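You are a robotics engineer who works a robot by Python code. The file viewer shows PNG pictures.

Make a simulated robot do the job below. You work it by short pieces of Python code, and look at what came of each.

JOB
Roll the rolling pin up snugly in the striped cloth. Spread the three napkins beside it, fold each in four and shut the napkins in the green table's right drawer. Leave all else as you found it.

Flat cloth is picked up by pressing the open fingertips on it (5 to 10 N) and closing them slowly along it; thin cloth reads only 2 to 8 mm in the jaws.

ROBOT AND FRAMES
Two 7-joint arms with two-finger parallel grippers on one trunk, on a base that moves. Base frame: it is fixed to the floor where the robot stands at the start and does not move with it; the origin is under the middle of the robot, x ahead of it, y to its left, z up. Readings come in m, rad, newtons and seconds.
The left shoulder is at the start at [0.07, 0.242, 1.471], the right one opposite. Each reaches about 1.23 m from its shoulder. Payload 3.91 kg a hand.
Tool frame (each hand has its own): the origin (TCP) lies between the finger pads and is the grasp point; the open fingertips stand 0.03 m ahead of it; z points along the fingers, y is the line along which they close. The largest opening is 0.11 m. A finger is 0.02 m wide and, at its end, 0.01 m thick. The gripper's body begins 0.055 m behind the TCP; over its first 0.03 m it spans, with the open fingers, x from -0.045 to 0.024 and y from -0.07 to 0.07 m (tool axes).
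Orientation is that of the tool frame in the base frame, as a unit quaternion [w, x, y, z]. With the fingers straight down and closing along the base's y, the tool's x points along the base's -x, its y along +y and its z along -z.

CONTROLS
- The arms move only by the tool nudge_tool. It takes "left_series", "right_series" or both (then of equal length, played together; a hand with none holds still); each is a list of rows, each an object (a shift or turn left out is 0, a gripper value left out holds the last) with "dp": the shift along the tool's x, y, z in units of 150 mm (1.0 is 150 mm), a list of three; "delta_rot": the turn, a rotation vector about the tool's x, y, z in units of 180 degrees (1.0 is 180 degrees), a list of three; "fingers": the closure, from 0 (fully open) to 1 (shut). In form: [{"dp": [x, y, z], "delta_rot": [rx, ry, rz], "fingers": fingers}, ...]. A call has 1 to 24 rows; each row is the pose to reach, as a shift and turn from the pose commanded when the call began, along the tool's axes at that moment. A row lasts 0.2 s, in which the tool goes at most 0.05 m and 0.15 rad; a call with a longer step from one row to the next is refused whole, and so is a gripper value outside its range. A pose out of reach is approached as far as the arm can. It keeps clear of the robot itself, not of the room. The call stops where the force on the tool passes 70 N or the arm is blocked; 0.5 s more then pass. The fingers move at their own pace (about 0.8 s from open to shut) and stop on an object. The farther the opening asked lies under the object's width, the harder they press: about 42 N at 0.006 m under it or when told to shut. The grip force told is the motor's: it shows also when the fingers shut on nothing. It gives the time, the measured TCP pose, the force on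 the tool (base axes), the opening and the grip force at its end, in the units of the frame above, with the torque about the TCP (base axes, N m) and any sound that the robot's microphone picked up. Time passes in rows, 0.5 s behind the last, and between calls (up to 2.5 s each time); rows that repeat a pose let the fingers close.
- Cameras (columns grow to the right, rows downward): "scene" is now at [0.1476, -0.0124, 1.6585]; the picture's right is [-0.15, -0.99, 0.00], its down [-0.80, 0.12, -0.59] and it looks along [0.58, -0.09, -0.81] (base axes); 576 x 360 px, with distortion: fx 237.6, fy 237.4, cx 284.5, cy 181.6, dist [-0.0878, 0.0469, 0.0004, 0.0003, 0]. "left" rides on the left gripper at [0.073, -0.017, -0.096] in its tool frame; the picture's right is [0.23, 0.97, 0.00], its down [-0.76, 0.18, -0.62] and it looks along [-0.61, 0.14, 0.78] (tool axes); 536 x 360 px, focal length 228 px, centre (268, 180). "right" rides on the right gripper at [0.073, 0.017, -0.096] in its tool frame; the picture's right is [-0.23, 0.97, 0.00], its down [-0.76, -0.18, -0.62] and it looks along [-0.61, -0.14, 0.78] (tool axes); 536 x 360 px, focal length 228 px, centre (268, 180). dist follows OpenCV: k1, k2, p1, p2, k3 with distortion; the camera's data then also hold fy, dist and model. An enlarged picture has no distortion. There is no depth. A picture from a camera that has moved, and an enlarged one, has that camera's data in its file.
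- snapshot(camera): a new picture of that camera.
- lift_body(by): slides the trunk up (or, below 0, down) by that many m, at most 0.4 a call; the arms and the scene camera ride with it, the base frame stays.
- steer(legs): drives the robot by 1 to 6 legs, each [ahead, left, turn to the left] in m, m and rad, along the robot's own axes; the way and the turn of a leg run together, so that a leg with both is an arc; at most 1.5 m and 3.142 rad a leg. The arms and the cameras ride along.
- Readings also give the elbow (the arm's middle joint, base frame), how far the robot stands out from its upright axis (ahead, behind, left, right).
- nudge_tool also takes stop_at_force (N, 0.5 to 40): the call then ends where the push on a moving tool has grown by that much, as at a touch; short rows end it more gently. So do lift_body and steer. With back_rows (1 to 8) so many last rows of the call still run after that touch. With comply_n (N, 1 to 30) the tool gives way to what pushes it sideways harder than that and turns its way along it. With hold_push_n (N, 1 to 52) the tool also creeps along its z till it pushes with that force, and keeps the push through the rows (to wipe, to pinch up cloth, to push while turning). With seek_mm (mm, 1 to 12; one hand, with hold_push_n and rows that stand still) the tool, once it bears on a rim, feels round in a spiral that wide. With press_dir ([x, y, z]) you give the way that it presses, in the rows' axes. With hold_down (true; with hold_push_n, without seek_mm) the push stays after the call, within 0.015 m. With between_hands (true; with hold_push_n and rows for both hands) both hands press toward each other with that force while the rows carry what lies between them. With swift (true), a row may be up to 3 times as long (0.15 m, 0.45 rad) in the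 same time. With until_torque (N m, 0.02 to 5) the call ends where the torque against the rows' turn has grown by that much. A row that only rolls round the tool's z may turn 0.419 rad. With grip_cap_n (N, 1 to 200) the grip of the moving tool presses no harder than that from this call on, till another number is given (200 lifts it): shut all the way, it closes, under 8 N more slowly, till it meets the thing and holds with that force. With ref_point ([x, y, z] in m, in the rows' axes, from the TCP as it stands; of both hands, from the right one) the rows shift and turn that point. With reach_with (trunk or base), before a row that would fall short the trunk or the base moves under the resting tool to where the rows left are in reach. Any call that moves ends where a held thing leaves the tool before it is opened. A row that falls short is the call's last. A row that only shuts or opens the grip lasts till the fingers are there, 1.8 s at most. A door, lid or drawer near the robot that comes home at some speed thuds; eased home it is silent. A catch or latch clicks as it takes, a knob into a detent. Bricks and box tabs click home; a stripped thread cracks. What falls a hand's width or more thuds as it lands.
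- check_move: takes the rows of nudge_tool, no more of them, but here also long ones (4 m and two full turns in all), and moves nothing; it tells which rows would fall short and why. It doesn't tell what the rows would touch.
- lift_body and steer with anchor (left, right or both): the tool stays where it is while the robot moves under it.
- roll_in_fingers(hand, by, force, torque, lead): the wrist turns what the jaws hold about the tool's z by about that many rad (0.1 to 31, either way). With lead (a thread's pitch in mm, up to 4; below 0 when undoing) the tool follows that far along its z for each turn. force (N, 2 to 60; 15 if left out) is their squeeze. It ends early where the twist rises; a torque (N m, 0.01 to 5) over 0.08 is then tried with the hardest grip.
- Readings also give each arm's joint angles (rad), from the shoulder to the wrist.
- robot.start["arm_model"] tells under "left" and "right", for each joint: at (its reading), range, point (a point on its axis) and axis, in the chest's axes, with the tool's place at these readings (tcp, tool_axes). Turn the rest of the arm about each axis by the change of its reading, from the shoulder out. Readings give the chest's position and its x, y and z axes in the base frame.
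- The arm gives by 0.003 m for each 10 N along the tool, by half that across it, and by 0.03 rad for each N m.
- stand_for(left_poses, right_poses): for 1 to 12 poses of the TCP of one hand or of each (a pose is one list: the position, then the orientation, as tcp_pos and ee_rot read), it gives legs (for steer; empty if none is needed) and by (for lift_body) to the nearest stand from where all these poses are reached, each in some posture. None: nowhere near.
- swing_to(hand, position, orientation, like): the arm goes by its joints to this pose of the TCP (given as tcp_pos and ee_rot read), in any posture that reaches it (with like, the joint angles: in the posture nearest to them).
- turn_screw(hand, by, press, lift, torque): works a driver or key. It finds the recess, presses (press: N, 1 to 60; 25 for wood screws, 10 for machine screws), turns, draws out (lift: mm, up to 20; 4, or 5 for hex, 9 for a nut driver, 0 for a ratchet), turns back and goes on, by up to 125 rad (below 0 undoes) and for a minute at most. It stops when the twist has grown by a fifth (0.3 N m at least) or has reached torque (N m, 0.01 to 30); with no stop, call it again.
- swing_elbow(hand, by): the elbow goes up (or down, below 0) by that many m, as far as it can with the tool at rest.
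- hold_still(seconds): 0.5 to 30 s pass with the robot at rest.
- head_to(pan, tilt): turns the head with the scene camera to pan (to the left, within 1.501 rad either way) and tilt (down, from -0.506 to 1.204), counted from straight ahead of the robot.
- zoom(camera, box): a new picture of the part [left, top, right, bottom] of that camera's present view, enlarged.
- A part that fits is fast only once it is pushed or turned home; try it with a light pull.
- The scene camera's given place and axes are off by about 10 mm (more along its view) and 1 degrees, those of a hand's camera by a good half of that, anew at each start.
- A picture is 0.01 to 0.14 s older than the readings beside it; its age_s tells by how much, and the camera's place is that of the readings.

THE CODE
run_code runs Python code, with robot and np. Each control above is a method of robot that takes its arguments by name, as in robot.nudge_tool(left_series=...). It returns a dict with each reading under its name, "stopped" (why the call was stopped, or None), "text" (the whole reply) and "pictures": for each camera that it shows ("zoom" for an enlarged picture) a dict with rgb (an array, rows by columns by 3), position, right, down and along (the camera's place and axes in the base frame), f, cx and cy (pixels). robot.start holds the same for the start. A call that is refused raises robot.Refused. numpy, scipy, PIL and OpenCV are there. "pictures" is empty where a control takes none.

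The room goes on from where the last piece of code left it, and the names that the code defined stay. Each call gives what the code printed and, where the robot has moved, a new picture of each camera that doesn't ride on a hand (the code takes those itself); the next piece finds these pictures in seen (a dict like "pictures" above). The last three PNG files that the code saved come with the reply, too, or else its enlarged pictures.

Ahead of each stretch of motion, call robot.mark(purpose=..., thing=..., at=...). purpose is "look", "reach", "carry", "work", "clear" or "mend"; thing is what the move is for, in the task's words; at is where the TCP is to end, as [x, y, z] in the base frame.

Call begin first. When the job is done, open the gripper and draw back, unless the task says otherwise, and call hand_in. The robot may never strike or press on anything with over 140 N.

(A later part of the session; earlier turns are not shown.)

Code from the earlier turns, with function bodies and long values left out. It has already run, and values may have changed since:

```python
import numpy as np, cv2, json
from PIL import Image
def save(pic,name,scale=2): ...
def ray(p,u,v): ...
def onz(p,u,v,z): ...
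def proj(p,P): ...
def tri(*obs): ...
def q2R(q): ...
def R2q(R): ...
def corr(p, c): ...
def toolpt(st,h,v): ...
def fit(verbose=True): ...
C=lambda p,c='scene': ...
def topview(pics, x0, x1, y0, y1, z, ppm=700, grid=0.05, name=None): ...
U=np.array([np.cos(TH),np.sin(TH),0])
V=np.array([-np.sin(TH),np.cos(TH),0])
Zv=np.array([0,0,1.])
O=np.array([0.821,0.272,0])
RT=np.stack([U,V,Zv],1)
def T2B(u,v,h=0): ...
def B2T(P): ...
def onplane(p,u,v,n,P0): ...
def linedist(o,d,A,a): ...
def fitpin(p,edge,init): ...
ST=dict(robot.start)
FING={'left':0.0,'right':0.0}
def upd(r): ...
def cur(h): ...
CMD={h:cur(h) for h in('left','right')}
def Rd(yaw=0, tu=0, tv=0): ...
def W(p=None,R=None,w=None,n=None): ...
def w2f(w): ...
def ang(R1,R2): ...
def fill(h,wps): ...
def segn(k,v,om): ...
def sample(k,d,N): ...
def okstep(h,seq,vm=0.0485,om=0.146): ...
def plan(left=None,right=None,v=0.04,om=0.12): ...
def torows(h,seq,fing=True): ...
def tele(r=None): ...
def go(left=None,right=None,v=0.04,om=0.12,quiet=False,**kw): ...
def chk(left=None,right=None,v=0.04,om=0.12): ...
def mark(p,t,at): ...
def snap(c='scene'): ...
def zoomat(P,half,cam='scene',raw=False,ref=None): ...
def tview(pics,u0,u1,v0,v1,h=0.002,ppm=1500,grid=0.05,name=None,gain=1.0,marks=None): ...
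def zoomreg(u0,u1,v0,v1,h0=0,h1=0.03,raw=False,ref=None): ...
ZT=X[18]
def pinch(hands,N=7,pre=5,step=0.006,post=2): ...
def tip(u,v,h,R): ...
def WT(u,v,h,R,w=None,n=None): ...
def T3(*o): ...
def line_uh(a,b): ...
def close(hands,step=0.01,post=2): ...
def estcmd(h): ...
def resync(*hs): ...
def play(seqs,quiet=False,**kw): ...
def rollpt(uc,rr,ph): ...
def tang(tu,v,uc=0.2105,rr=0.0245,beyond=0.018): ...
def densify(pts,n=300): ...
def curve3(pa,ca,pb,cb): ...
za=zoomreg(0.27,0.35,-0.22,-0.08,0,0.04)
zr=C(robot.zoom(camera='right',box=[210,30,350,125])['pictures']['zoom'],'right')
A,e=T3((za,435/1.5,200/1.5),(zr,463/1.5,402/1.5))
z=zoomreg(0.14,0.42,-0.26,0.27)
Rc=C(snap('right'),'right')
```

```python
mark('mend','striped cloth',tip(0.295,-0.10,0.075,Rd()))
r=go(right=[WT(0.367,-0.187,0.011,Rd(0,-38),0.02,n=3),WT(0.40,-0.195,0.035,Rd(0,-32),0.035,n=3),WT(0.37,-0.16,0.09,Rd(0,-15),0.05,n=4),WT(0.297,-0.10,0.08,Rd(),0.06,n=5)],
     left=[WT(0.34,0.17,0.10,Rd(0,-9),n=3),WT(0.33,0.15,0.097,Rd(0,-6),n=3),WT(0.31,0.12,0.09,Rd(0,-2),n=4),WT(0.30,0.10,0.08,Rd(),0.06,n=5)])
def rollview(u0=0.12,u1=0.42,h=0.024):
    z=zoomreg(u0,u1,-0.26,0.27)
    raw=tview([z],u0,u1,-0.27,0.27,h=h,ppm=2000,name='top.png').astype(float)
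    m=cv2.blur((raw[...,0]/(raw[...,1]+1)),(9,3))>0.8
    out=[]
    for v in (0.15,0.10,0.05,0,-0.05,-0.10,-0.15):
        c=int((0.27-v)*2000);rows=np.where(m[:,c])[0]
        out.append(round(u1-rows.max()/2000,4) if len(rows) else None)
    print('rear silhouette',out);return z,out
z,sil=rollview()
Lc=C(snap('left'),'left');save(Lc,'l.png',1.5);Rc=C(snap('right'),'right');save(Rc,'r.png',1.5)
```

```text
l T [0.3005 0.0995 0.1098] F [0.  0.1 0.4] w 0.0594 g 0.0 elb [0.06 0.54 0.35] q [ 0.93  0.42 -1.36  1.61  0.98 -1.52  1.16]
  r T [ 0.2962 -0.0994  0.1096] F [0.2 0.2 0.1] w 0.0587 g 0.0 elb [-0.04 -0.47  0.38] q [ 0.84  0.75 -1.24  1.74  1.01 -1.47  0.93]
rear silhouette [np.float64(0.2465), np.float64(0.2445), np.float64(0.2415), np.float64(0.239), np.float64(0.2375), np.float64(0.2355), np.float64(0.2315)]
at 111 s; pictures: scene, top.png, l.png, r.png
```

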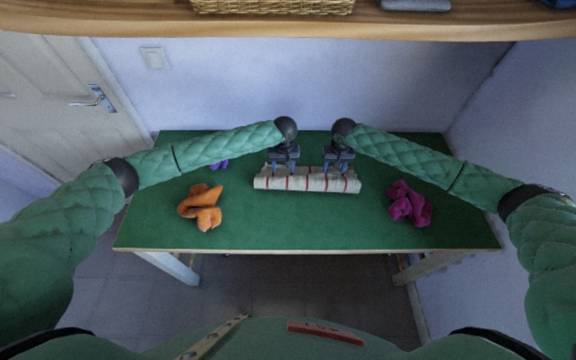

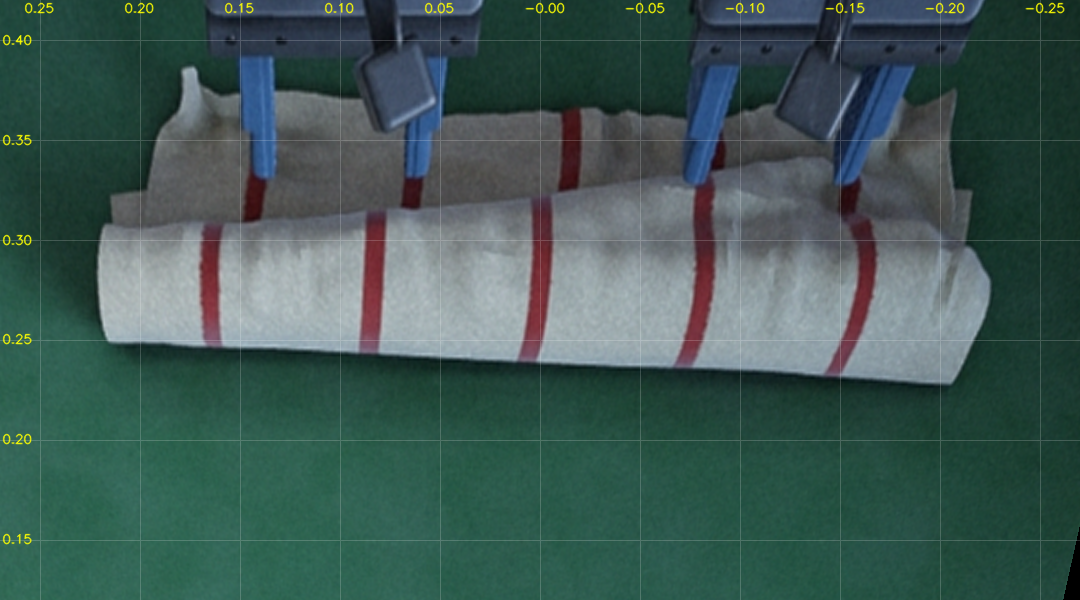

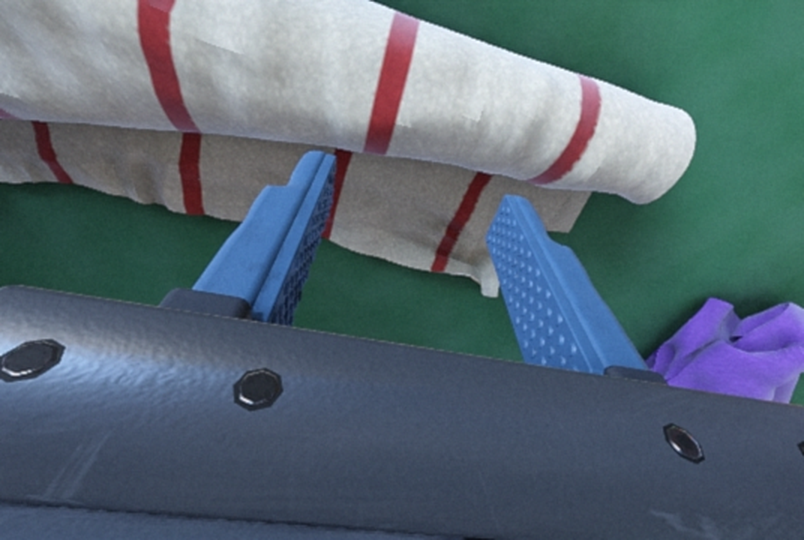

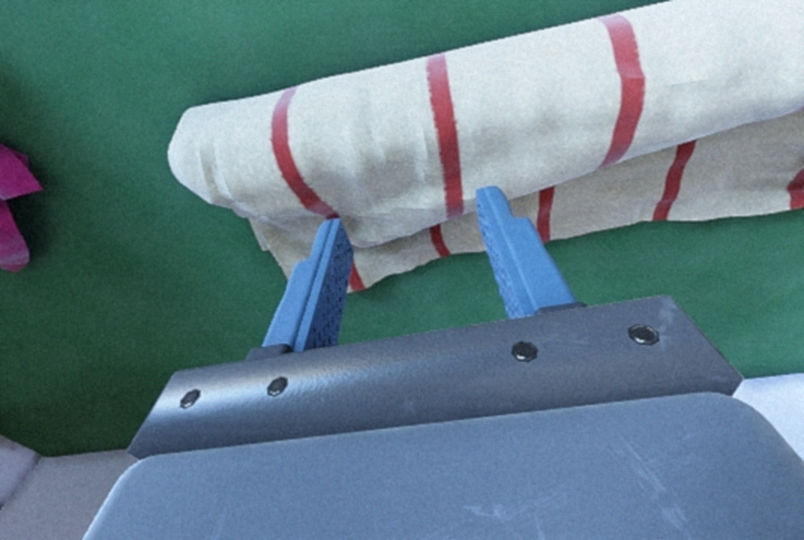

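```python
def strokepts(uc0,dirn,r,hc,ph0,ph1,n):
    ph0,ph1=np.radians([ph0,ph1]);S=r*(ph0+ph1)+0.02;out=[]
    t=np.arange(n+1)/n;t=0.6*t+0.4*t*t*(3-2*t)
    for s in S*t:
        th=s/r
        if th<ph0: ph=ph0-th;c=s-r*np.sin(ph)-0.01;h=hc+r*np.cos(ph)
        elif th<ph0+0.02/r: c=r*ph0+2*(s-r*ph0)-0.01;h=hc+r
        else: ph=th-ph0-0.02/r;c=s+r*np.sin(ph)+0.01;h=hc+r*np.cos(ph)
        out.append((uc0+dirn*c,h))
    return out,S
VH={'left':0.10,'right':-0.10}
def stroke(uc,dirn,r,hc,ph0=28,ph1=32,n=12,push=4,approach=True,purpose='work'):
    pts={h:strokepts(uc[h],dirn,r,hc,ph0,ph1[h] if isinstance(ph1,dict) else ph1,n)[0] for h in uc}
    mark(purpose,'rolling pin',tip(pts['left'][-1][0],VH['left'],pts['left'][-1][1],Rd()))
    if approach:
        w={h:[WT(pts[h][0][0]-dirn*0.004,VH[h],pts[h][0][1]+0.014,Rd(),n=4),WT(pts[h][0][0],VH[h],pts[h][0][1]+0.001,Rd(),n=3)] for h in uc}
        go(**w)
    seqs={h:[(tip(u,VH[h],hh-0.0008,Rd()),Rd(),FING[h]) for u,hh in [pts[h][0]]+pts[h]] for h in uc}
    r_=play(seqs,hold_push_n=push);print('nominal end',{h:np.round(pts[h][-1],4) for h in uc})
    return r_
r=stroke({'left':0.274,'right':0.265},-1,0.0238,0.0238,ph1={'left':36,'right':28},purpose='mend')
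z,sil=rollview()
```

```text
l T [0.295  0.0994 0.0754] F [0.5 0.1 1.2] w 0.0594 g 0.3 elb [0.05 0.54 0.34] q [ 0.91  0.41 -1.39  1.58  0.96 -1.48  1.15]
  r T [ 0.2864 -0.0997  0.0769] F [ 0.2 -0.2  3. ] w 0.0587 g 0.0 elb [-0.05 -0.47  0.36] q [ 0.8   0.74 -1.25  1.72  0.98 -1.42  0.93]
  l T [0.2037 0.0995 0.0707] F [0.3 0.2 0.2] w 0.0594 g 0.2 elb [0.02 0.57 0.32] q [ 0.83  0.47 -1.41  1.77  0.89 -1.52  1.28]
  r T [ 0.2002 -0.1     0.0707] F [ 0.1 -0.   0.4] w 0.0587 g 0.1 elb [-0.09 -0.5   0.36] q [ 0.72  0.82 -1.26  1.9   0.91 -1.43  1.03]
nominal end {'left': array([0.2034, 0.0431]), 'right': array([0.2006, 0.0448])}
rear silhouette [np.float64(0.2145), np.float64(0.212), np.float64(0.209), np.float64(0.208), np.float64(0.2075), np.float64(0.206), np.float64(0.203)]
at 116 s; pictures: scene, top.png
```

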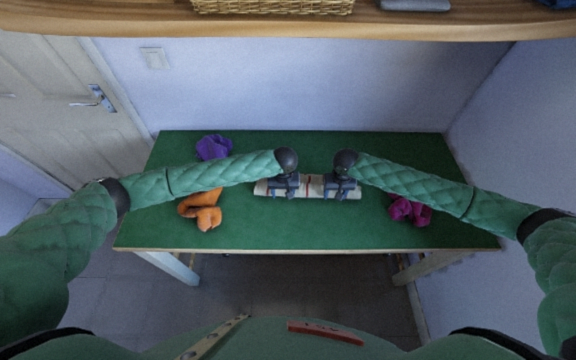

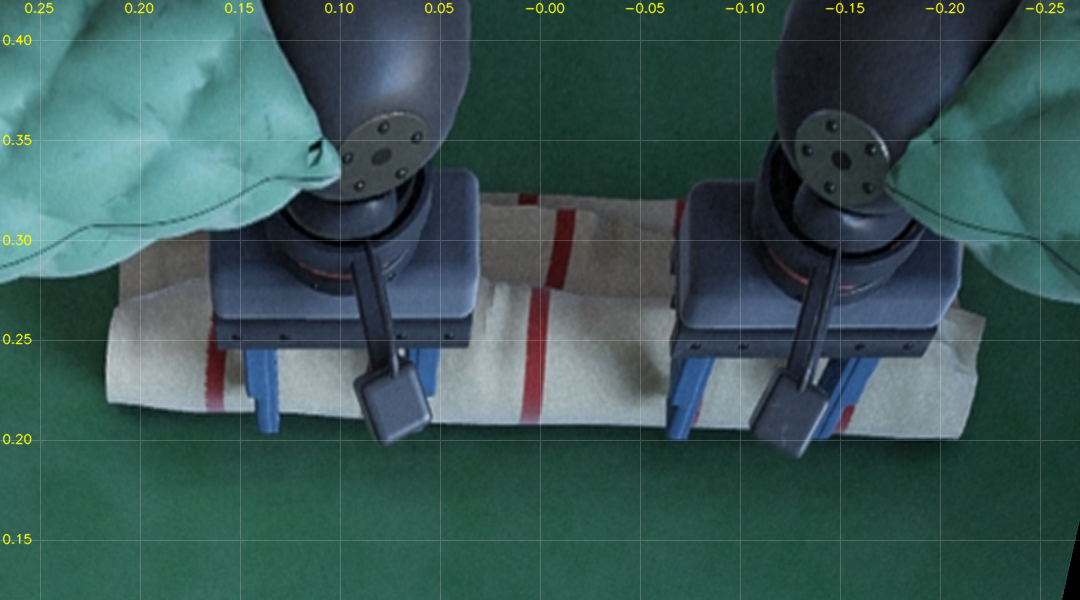

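```python
def stroke(uc,dirn,r,hc,ph0=28,ph1=20,n=12,push=5,purpose='work',clear=0.016,pre=2):
    pts={h:strokepts(uc[h],dirn,r,hc,ph0,ph1[h] if isinstance(ph1,dict) else ph1,n)[0] for h in uc}
    mark(purpose,'rolling pin',tip(pts['left'][-1][0],VH['left'],pts['left'][-1][1],Rd()))
    w={}
    for h in uc:
        t0=B2T(CMD[h][0]+0.03*CMD[h][1][:,2]);top=hc+r+clear;us,hs=pts[h][0]
        w[h]=[WT(t0[0]+0.12*(us-t0[0]),VH[h],max(top,t0[2]),Rd(),n=2),WT(us-0.1*(us-t0[0]),VH[h],top,Rd(),n=3),WT(us,VH[h],hs+0.0008,Rd(),n=3)]
    go(**w,quiet=True);print('touch',[np.round(RT.T@np.array(ST[h+'_contact_force']),1) for h in uc])
    seqs={h:[(tip(u,VH[h],hh-0.001,Rd()),Rd(),FING[h]) for u,hh in [pts[h][0]]*pre+pts[h][1:]] for h in uc}
    r_=play(seqs,hold_push_n=push);print('nominal end',{h:np.round(pts[h][-1],4) for h in uc})
    return r_
r=stroke({'left':0.241,'right':0.236},-1,0.0238,0.0238,ph0=30,ph1={'left':18,'right':12},purpose='mend')
z,sil=rollview()
```

```text
touch [array([0.4, 0.1, 1.7]), array([0.6, 0.6, 3.3])]
  l T [0.1839 0.0994 0.0741] F [ 0.2 -0.   0.9] w 0.0594 g 0.0 elb [0.01 0.57 0.31] q [ 0.81  0.48 -1.4   1.81  0.87 -1.53  1.29]
  r T [ 0.183  -0.1012  0.0754] F [-0.3  0.9  2.8] w 0.0587 g 0.0 elb [-0.1  -0.51  0.36] q [ 0.69  0.84 -1.23  1.93  0.92 -1.44  1.03]
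nominal end {'left': array([0.1837, 0.0464]), 'right': array([0.1836, 0.0471])}
rear silhouette [np.float64(0.1745), np.float64(0.172), np.float64(0.1715), np.float64(0.1715), np.float64(0.172), np.float64(0.171), np.float64(0.1665)]
at 121 s; pictures: scene, top.png
```

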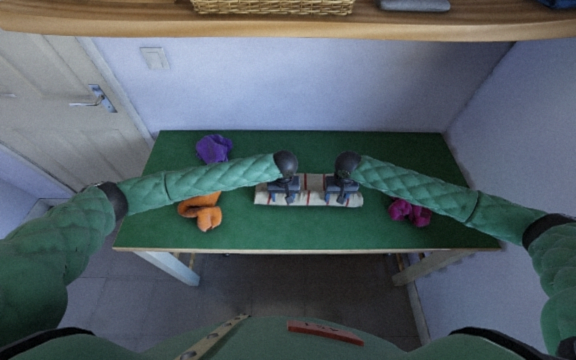

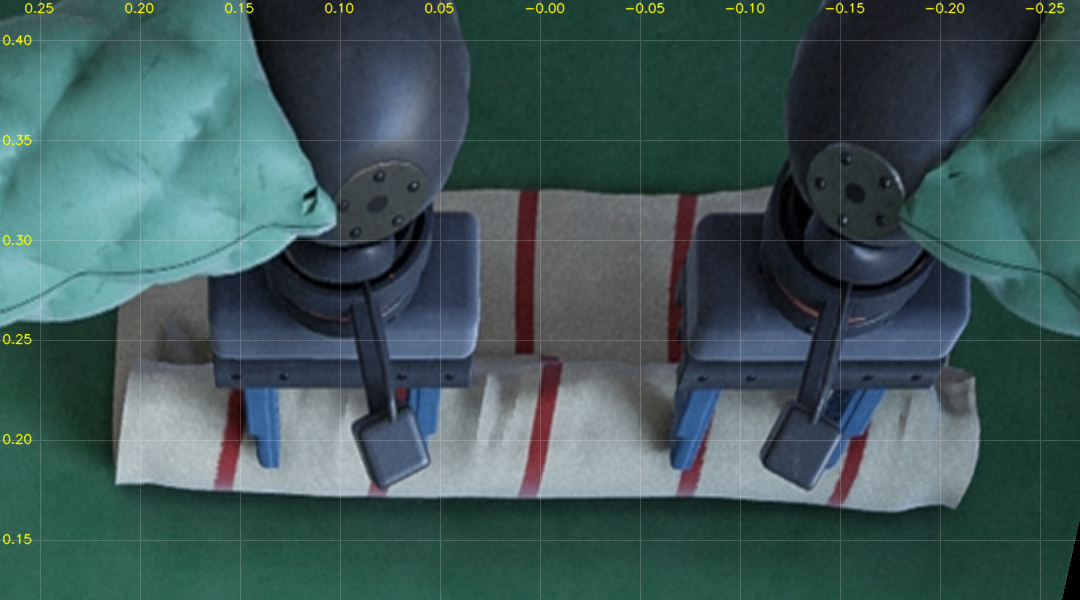

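```python
r=stroke({'left':0.2005,'right':0.200},-1,0.0238,0.0238,ph0=15,ph1=5,n=9,purpose='mend')
z,sil=rollview(0.10,0.38)
Lc=C(snap('left'),'left');save(Lc,'l.png',1.5);Rc=C(snap('right'),'right');save(Rc,'r.png',1.5)
```

```text
touch [array([0.2, 0.3, 0.6]), array([0.2, 0.4, 0.1])]
  l T [0.1595 0.1004 0.0756] F [-0.   0.4  3.9] w 0.0594 g 0.0 elb [-0.    0.58  0.3 ] q [ 0.78  0.49 -1.39  1.86  0.84 -1.55  1.31]
  r T [ 0.1602 -0.0992  0.0767] F [-0.1  0.5  3.2] w 0.0587 g 0.0 elb [-0.12 -0.51  0.35] q [ 0.65  0.85 -1.22  1.98  0.88 -1.45  1.07]
nominal end {'left': array([0.1601, 0.0475]), 'right': array([0.1596, 0.0475])}
rear silhouette [np.float64(0.1455), np.float64(0.1445), np.float64(0.1425), np.float64(0.1415), np.float64(0.143), np.float64(0.143), np.float64(0.1395)]
at 126 s; pictures: scene, top.png, l.png, r.png
```

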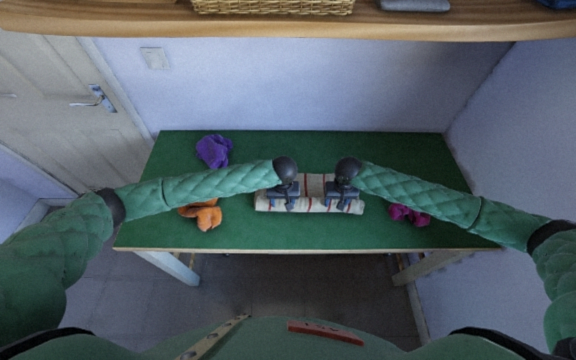

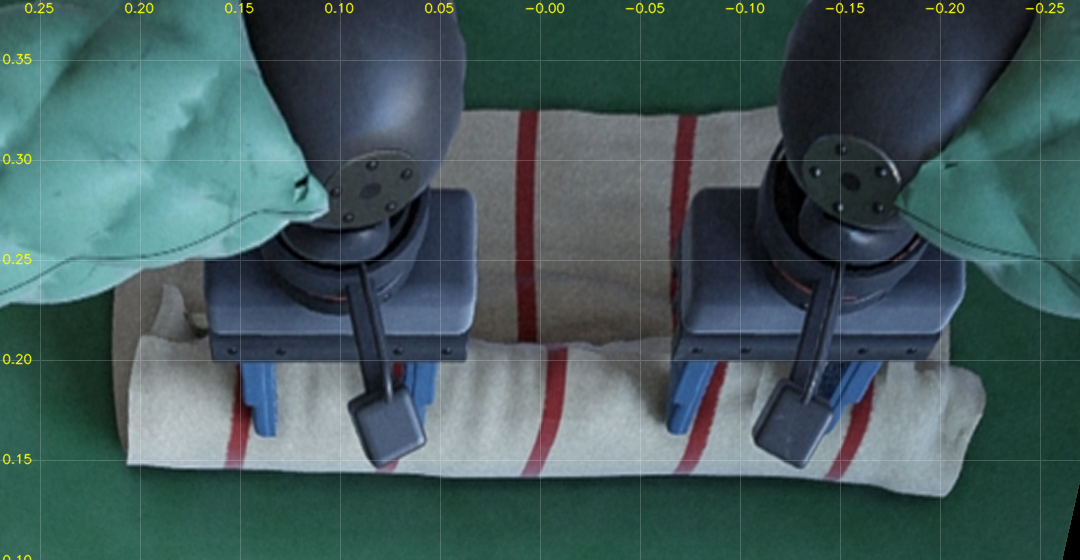

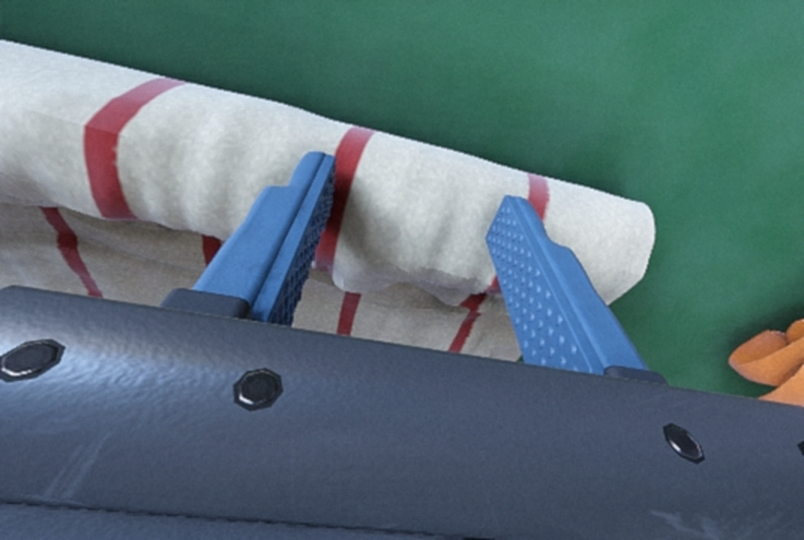

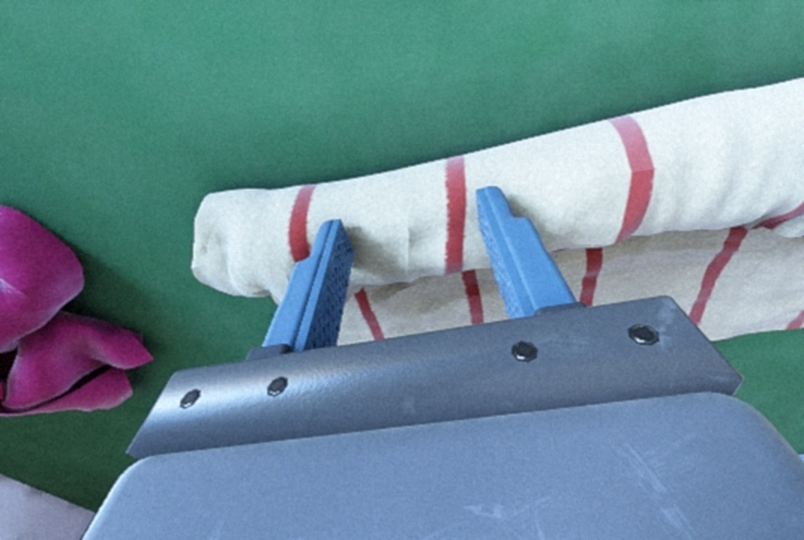

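```python
za=zoomreg(0.14,0.27,0.0,0.24,0,0.05);save(za,'a.png',1.7)
zb=zoomreg(0.14,0.27,-0.24,0.0,0,0.05);save(zb,'b.png',1.7)
zl=robot.zoom(camera='left',box=[130,120,430,260])['pictures']['zoom'];save(zl,'l.png',1.5)
```

```text
at 126 s; pictures: a.png, b.png, l.png
```

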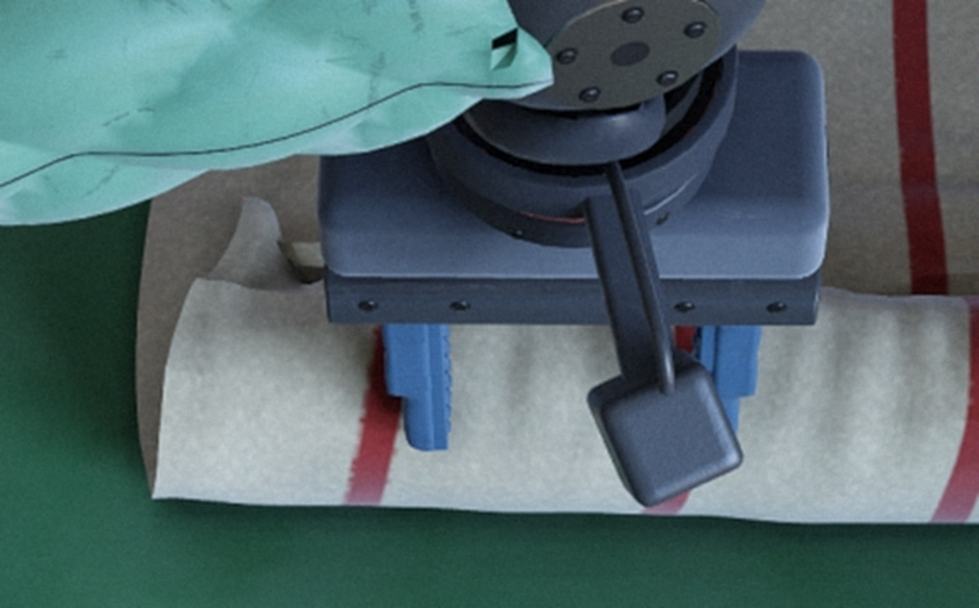

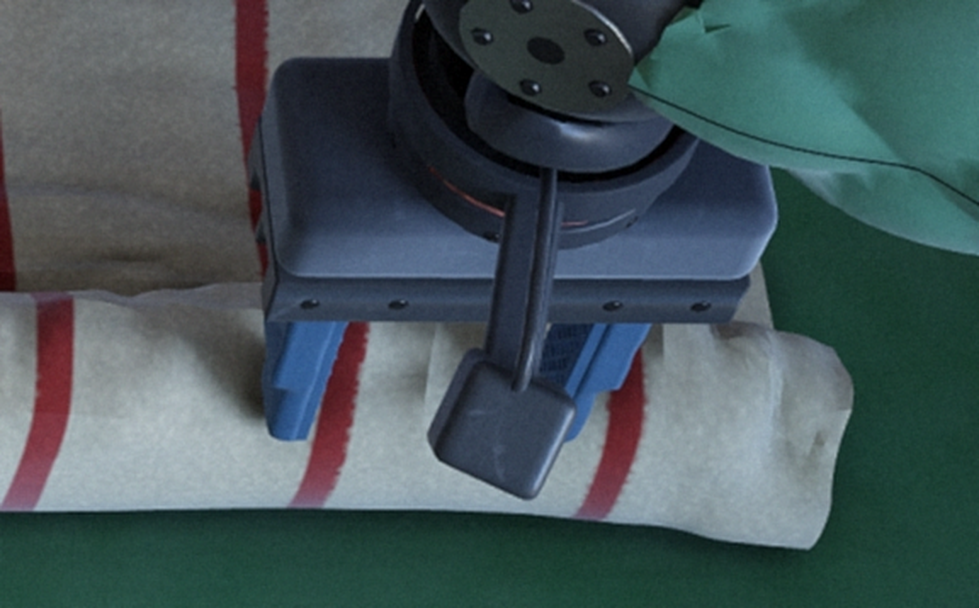

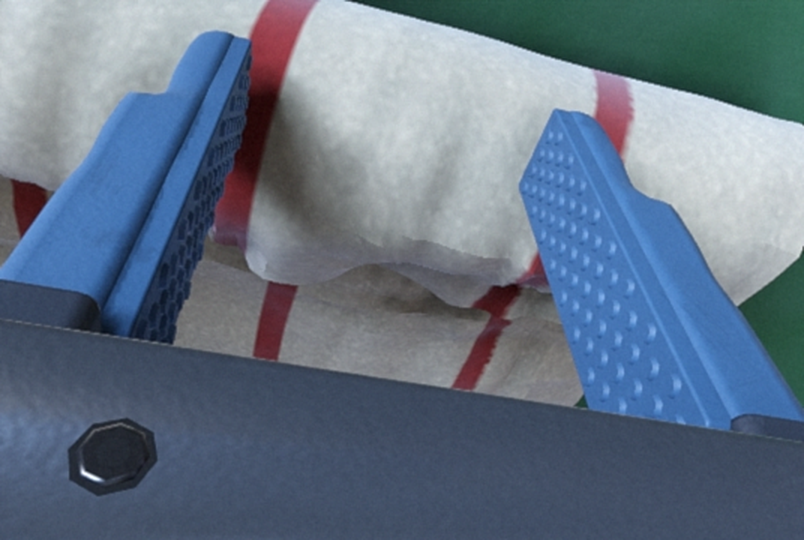

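```python
pts,S=strokepts(0.1712,1,0.0238,0.0238,3,28,11)
print(pts[0],pts[-1],S)
mark('work','rolling pin',tip(pts[-1][0],0.1,pts[-1][1],Rd()))
seqs={}
for h in('left','right'):
    dz=CMD[h][0][2]-tip(pts[0][0],VH[h],pts[0][1],Rd())[2]
    seqs[h]=[(tip(u,VH[h],hh+dz,Rd()),Rd(),FING[h]) for u,hh in pts[1:]]
r=play(seqs,hold_push_n=5)
z,sil=rollview(0.10,0.38)
Lc=C(snap('left'),'left');save(Lc,'l.png',1.5);Rc=C(snap('right'),'right');save(Rc,'r.png',1.5)
```

```text
(np.float64(0.15995440424141794), np.float64(0.04756738292715886)) (np.float64(0.22525046241551835), np.float64(0.044814152710042465)) 0.03287703922121416
  l T [0.2257 0.0994 0.0763] F [ 0.8 -0.7  5.3] w 0.0594 g 0.1 elb [0.02 0.56 0.31] q [ 0.82  0.45 -1.35  1.73  0.88 -1.53  1.22]
  r T [ 0.2256 -0.1     0.0753] F [ 0.7 -0.2  4.6] w 0.0587 g 0.1 elb [-0.09 -0.49  0.35] q [ 0.7   0.79 -1.2   1.85  0.93 -1.46  0.98]
rear silhouette [np.float64(0.1795), np.float64(0.179), np.float64(0.1775), np.float64(0.175), np.float64(0.1745), np.float64(0.1745), np.float64(0.1725)]
at 129 s; pictures: scene, top.png, l.png, r.png
```

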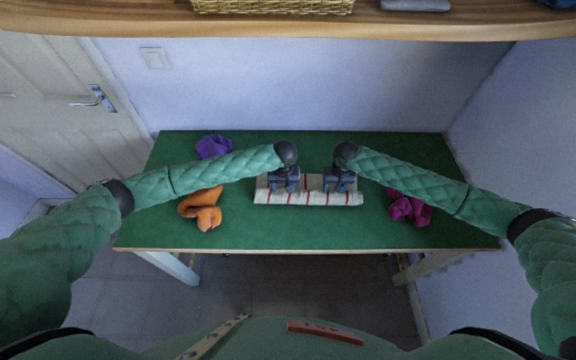

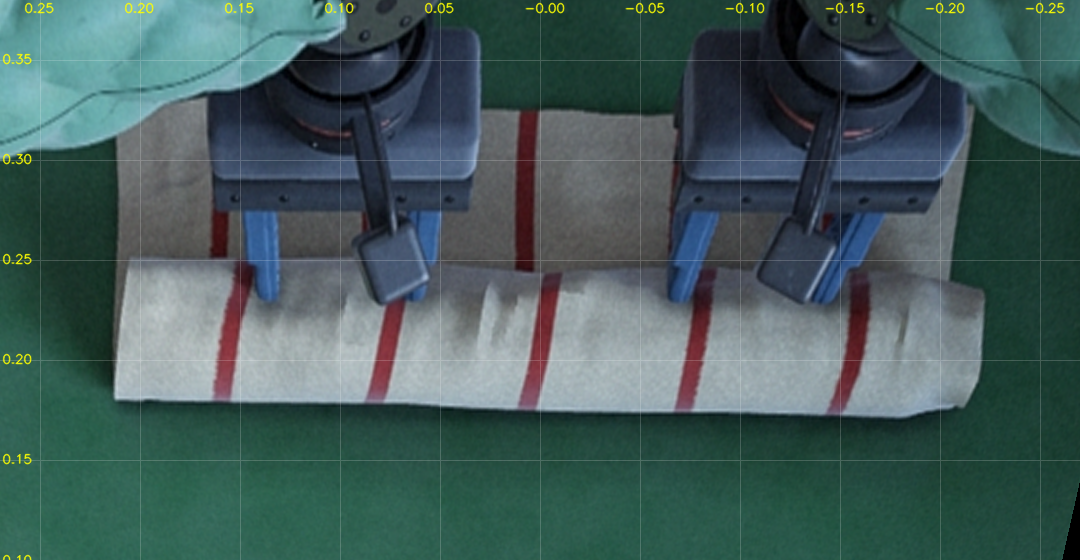

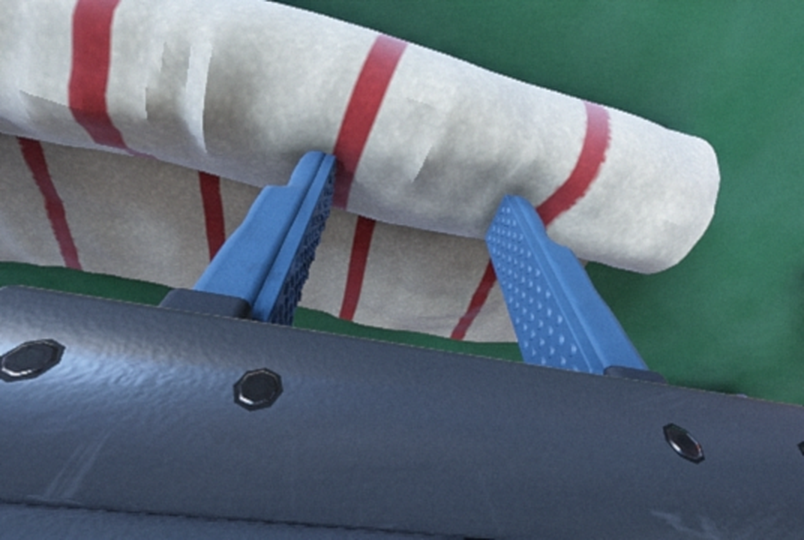

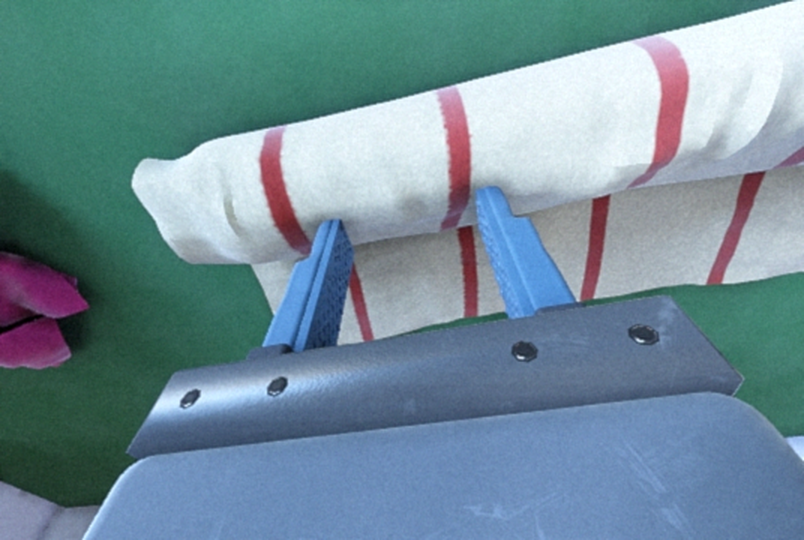

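```python
r=stroke({'left':sil[1]+0.0285,'right':sil[5]+0.0285},1,0.0238,0.0245,ph0=32,ph1=28,n=13)
z,sil=rollview(0.15,0.43)
Lc=C(snap('left'),'left');save(Lc,'l.png',1.2);Rc=C(snap('right'),'right');save(Rc,'r.png',1.2)
```

```text
touch [array([-0.1,  0.1,  0.4]), array([-0.1,  0.1,  0.2])]
  l T [0.2744 0.1    0.0775] F [0.4 0.7 5.1] w 0.0594 g 0.0 elb [0.03 0.54 0.32] q [ 0.84  0.42 -1.32  1.63  0.91 -1.52  1.14]
  r T [ 0.2693 -0.0992  0.0779] F [ 0.6 -0.7  5.4] w 0.0587 g 0.0 elb [-0.07 -0.47  0.35] q [ 0.73  0.74 -1.17  1.75  0.94 -1.47  0.91]
nominal end {'left': array([0.2736, 0.0455]), 'right': array([0.2691, 0.0455])}
rear silhouette [np.float64(0.2165), np.float64(0.216), np.float64(0.2145), np.float64(0.2115), np.float64(0.2105), np.float64(0.2105), np.float64(0.2125)]
at 134 s; pictures: scene, top.png, l.png, r.png
```

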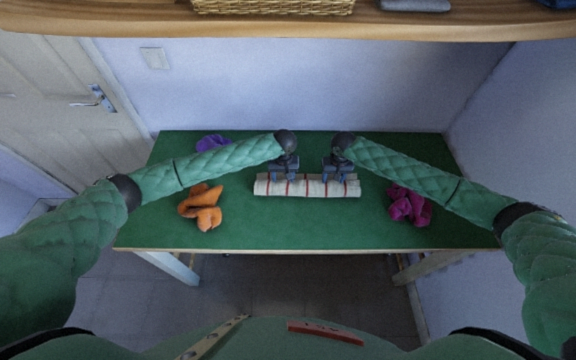

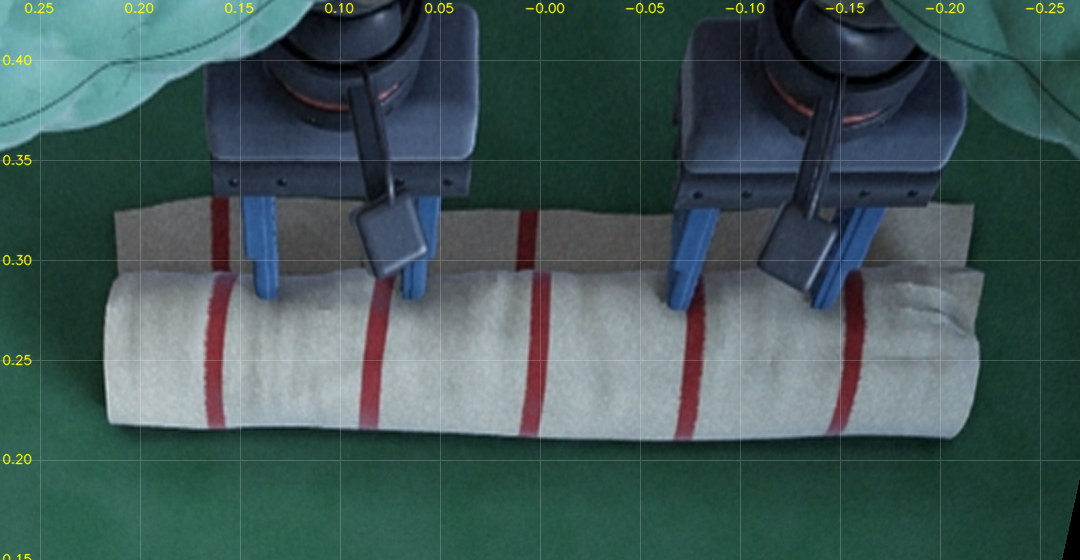

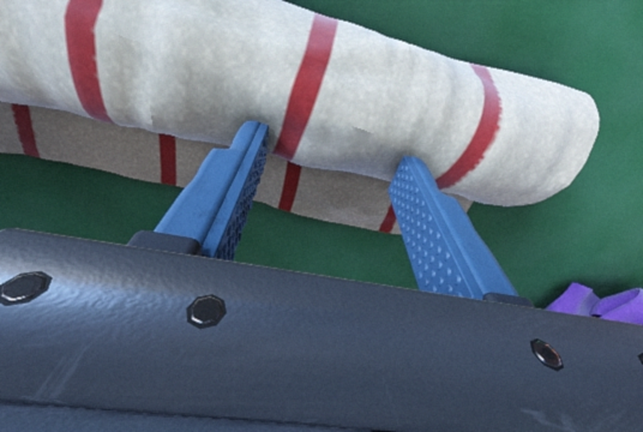

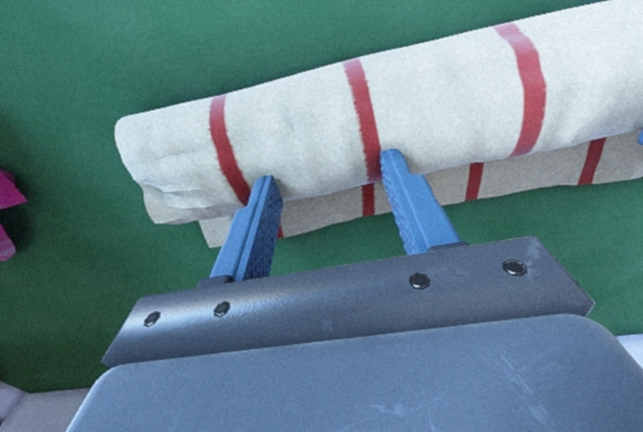

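```python
Rv=Rd(90,0,35)
mark('look','striped cloth',tip(0.235,-0.245,0.075,Rv))
r=go(right=[WT(0.268,-0.11,0.08,Rd(8),n=2),WT(0.245,-0.22,0.095,Rd(60,0,15),0.09,n=7),WT(0.235,-0.245,0.075,Rv,0.11,n=5)])
Rc=C(snap('right'),'right');save(Rc,'r.png',1.2)
uv=proj(Rc,T2B(0.25,-0.21,0.025))[0];print(uv,B2T(Rc['position']))
zr=C(robot.zoom(camera='right',box=[uv[0]-70,uv[1]-47,uv[0]+70,uv[1]+47])['pictures']['zoom'],'right');save(zr,'b.png',1.8)
```

```text
l T [0.2743 0.0998 0.0776] F [0.6 1.  5. ] w 0.0594 g 0.1 elb [0.03 0.54 0.32] q [ 0.84  0.42 -1.32  1.63  0.91 -1.52  1.14]
  r T [ 0.2346 -0.2627  0.0984] F [ 0.6 -0.1  0.1] w 0.1076 g 0.0 elb [-0.19 -0.6   0.43] q [ 0.6   1.09 -1.06  1.71  1.72 -0.98 -1.28]
[255.3302 117.3292] [ 0.2193 -0.3855  0.1367]
at 138 s; pictures: scene, r.png, b.png
```

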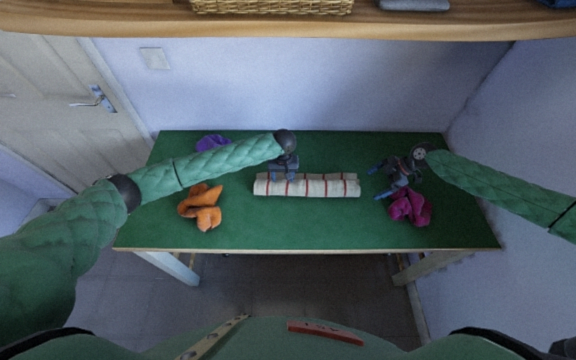

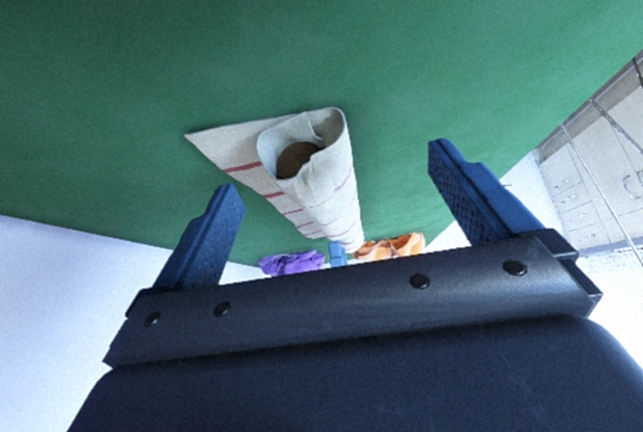

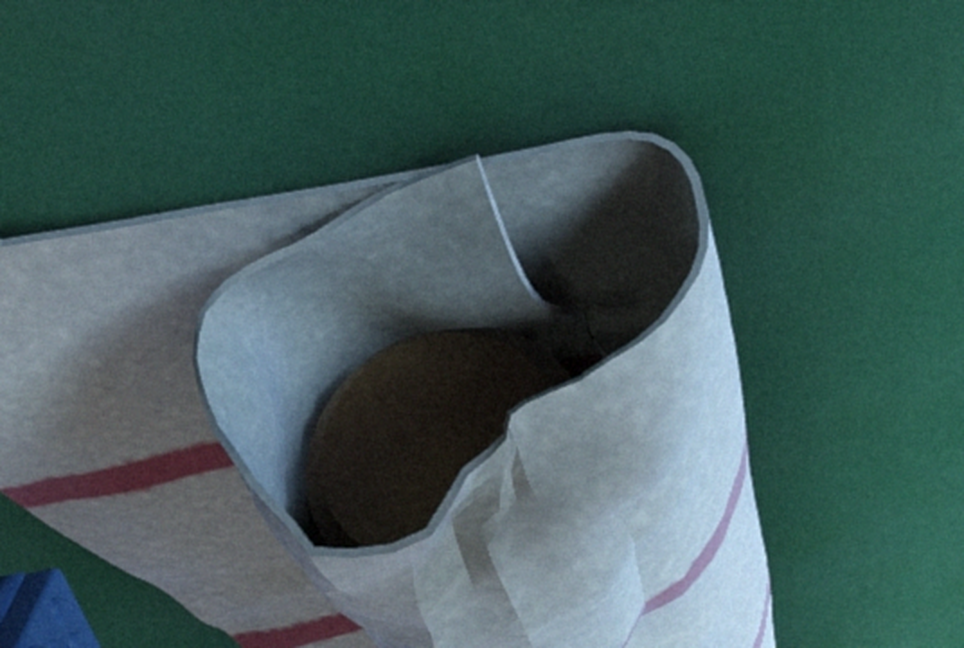

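```python
def sideview(p,v,u0=0.18,u1=0.36,h1=0.08,ppm=5000):
    Hh=int((h1+0.01)*ppm);Wd=int((u1-u0)*ppm)
    Ug,Hg=np.meshgrid(u0+(np.arange(Wd)+.5)/ppm,h1-(np.arange(Hh)+.5)/ppm)
    P=O+Ug.reshape(-1,1)*U+v*V+Zv*(ZT+Hg.reshape(-1,1))
    uv=proj(p,P).reshape(Hh,Wd,2).astype(np.float32)
    out=cv2.remap(np.asarray(p['rgb']).astype(np.uint8),uv[...,0],uv[...,1],cv2.INTER_CUBIC)
    out=(255*(out/255.)**0.65).astype(np.uint8)
    for u in np.arange(u0,u1,0.02):
        c=int((u-u0)*ppm);cv2.line(out,(c,0),(c,12),(255,255,0),1);cv2.putText(out,'%.2f'%u,(c+2,24),cv2.FONT_HERSHEY_SIMPLEX,0.45,(255,255,0),1,cv2.LINE_AA)
    cv2.line(out,(0,int(h1*ppm)),(Wd,int(h1*ppm)),(255,255,0),1)
    return out
print(B2T(onz(zr,10/1.8,242/1.8,ZT+0.002)),B2T(onz(zr,478/1.8,157/1.8,ZT+0.003)))
Image.fromarray(np.vstack([sideview(zr,-0.218),sideview(zr,-0.183)])).save('a.png')
```

```text
[ 0.3105 -0.2185  0.002 ] [ 0.2469 -0.2138  0.003 ]
at 138 s; pictures: a.png
```

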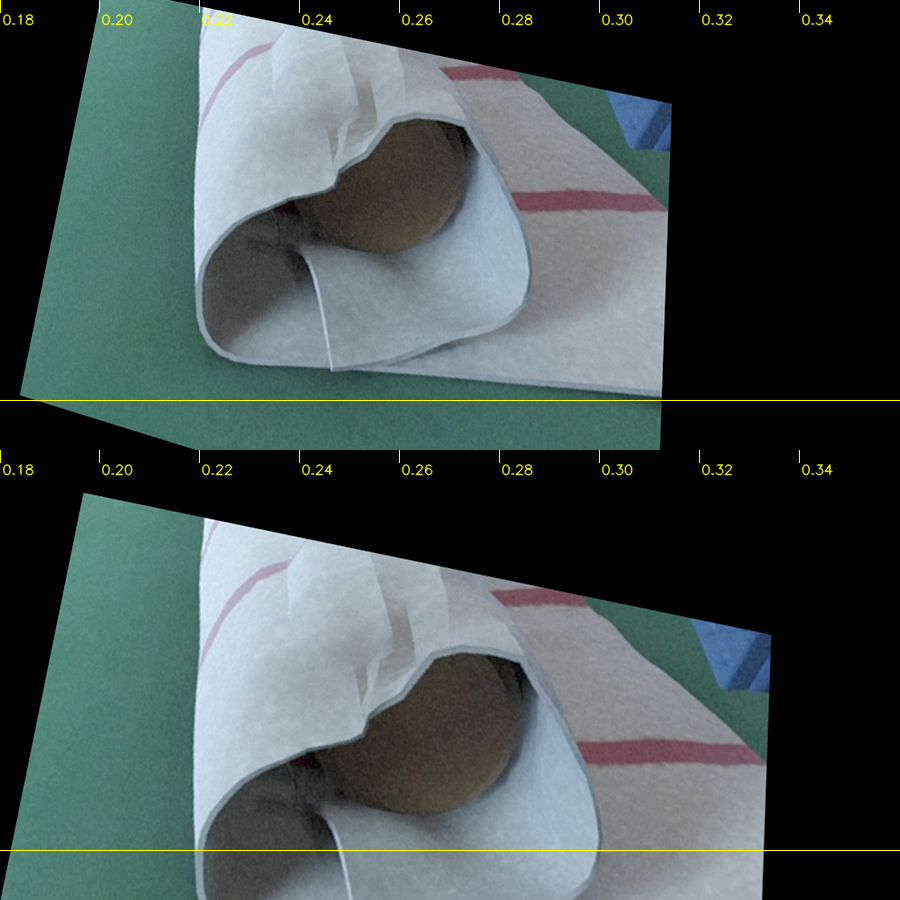

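```python
mark('reach','rolling pin',tip(0.265,0.10,0.075,Rd(-90)))
r=go(left=[WT(0.274,0.10,0.075,Rd(-8),n=3),WT(0.268,0.10,0.085,Rd(-60),n=7),WT(0.265,0.10,0.072,Rd(-90),0.06,n=4)],
     right=[WT(0.24,-0.225,0.085,Rd(90,0,28),n=3),WT(0.26,-0.14,0.088,Rd(90,0,7),0.07,n=7),WT(0.265,-0.10,0.072,Rd(90),0.06,n=4)])
z,sil=rollview(0.15,0.43)
Lc=C(snap('left'),'left');save(Lc,'l.png',1.2);Rc=C(snap('right'),'right');save(Rc,'r.png',1.2)
```

```text
l T [0.2638 0.1009 0.1009] F [-0.1 -0.2  0.6] w 0.0594 g 0.1 elb [0.08 0.56 0.4 ] q [ 1.03  0.46 -1.56  1.69  1.05 -1.4  -0.3 ]
  r T [ 0.2645 -0.1002  0.1024] F [0.3 0.1 0.1] w 0.0598 g 0.1 elb [-0.05 -0.49  0.39] q [ 0.85  0.79 -1.31  1.8   1.02 -1.42 -0.59]
rear silhouette [np.float64(0.2275), np.float64(0.227), np.float64(0.227), np.float64(0.2245), np.float64(0.2235), np.float64(0.223), np.float64(0.222)]
at 141 s; pictures: scene, top.png, l.png, r.png
```

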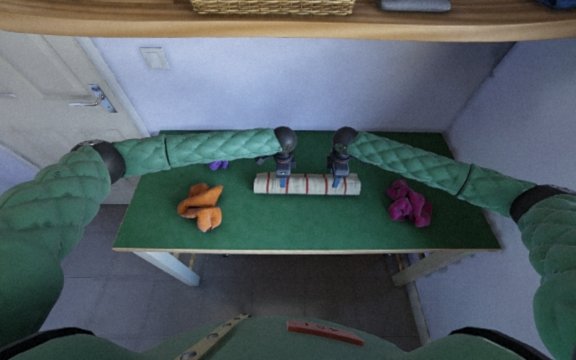

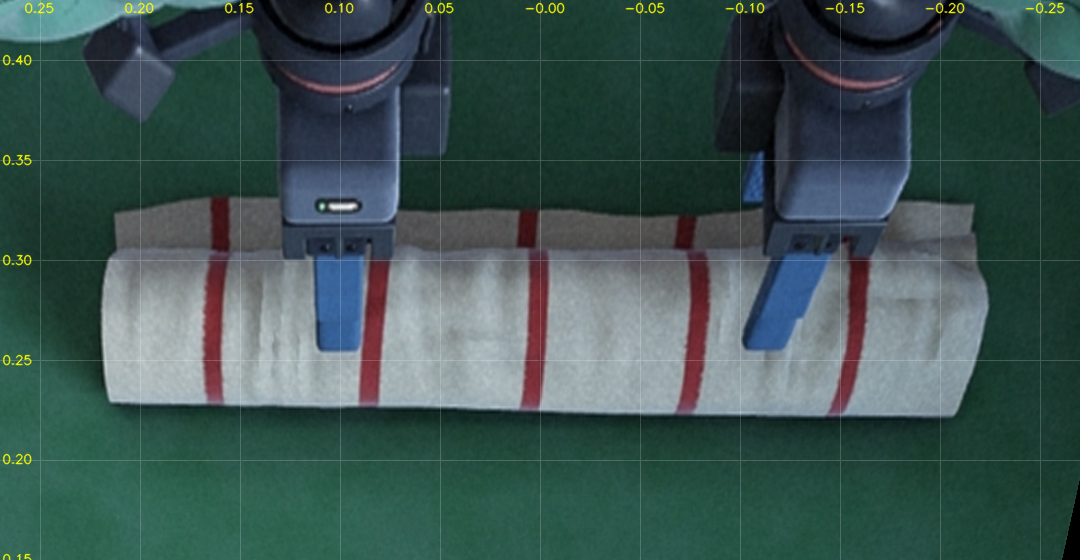

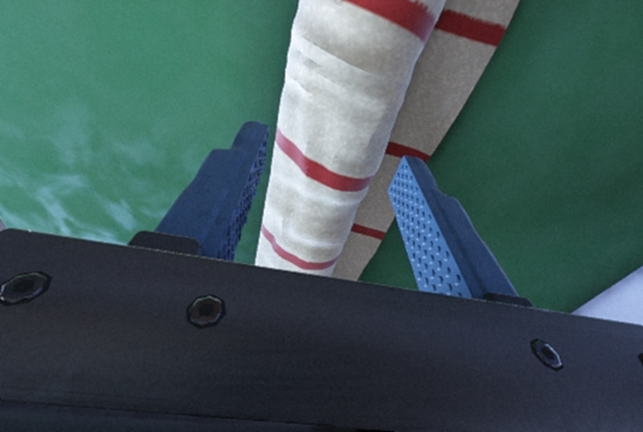

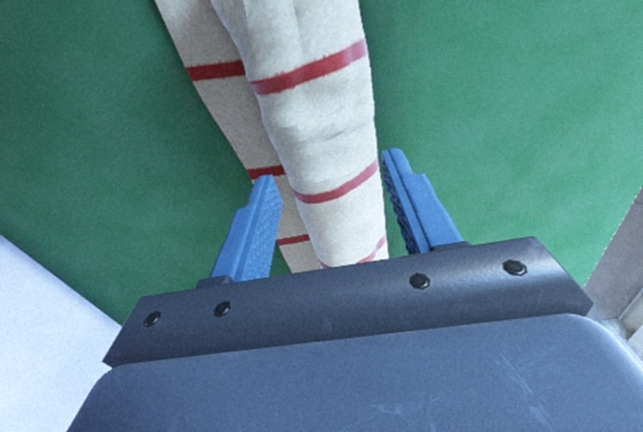

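```python
for p,pts in((Lc,[(288,50),(272,170),(415,55),(376,180)]),(Rc,[(366,50),(379,160),(247,70),(292,190)])):
    print(B2T(p['position']),[np.round(B2T(onz(p,a/1.2,b/1.2,ZT+0.024))[:2],3) for a,b in pts])
Image.fromarray(np.vstack([tview([Lc],0.2,0.36,0.0,0.25,h=0.03,ppm=3000,grid=0),tview([Rc],0.2,0.36,-0.25,0.0,h=0.03,ppm=3000,grid=0)])).save('a.png')
```

```text
[0.2459 0.1576 0.183 ] [array([0.233, 0.131]), array([0.233, 0.061]), array([0.296, 0.144]), array([0.303, 0.07 ])]
[ 0.2485 -0.1784  0.2043] [array([ 0.23 , -0.148]), array([ 0.231, -0.077]), array([ 0.3  , -0.155]), array([ 0.3  , -0.068])]
at 141 s; pictures: a.png
```

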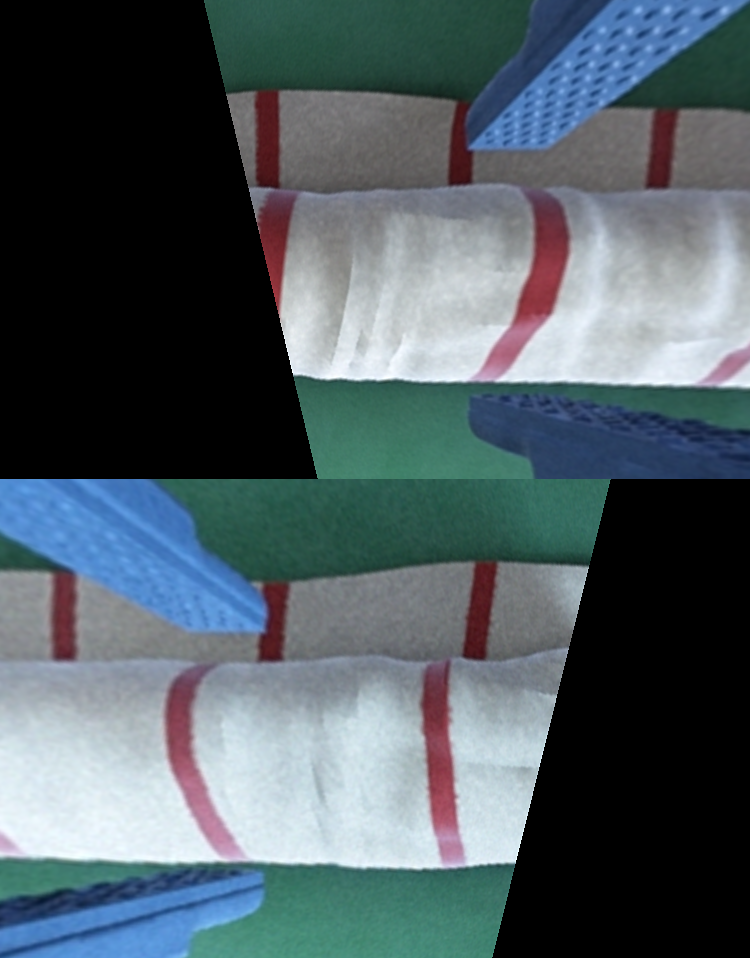

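```python
mark('reach','rolling pin',tip(0.275,0.10,0.015,Rd(-90)))
r=go(left=[WT(0.275,0.10,0.054,Rd(-90),0.055,n=2),WT(0.275,0.10,0.015,Rd(-90),n=4)],right=[WT(0.275,-0.10,0.054,Rd(90),0.055,n=2),WT(0.275,-0.10,0.015,Rd(90),n=4)],stop_at_force=10)
z,sil=rollview(0.15,0.43)
save(snap('left'),'l.png',1.2);save(snap('right'),'r.png',1.2)
```

```text
l T [0.2751 0.0994 0.0451] F [-0.8 -0.2  1. ] w 0.0554 g 0.4 elb [0.07 0.54 0.38] q [ 1.    0.43 -1.58  1.58  1.03 -1.33 -0.34]
  r T [ 0.2744 -0.1001  0.045 ] F [ 0.3 -0.   0.9] w 0.0569 g 0.0 elb [-0.05 -0.47  0.37] q [ 0.81  0.75 -1.32  1.7   0.98 -1.36 -0.63]
rear silhouette [np.float64(0.225), np.float64(0.2255), np.float64(0.223), np.float64(0.2205), np.float64(0.221), np.float64(0.222), np.float64(0.216)]
at 144 s; pictures: scene, top.png, l.png, r.png
```

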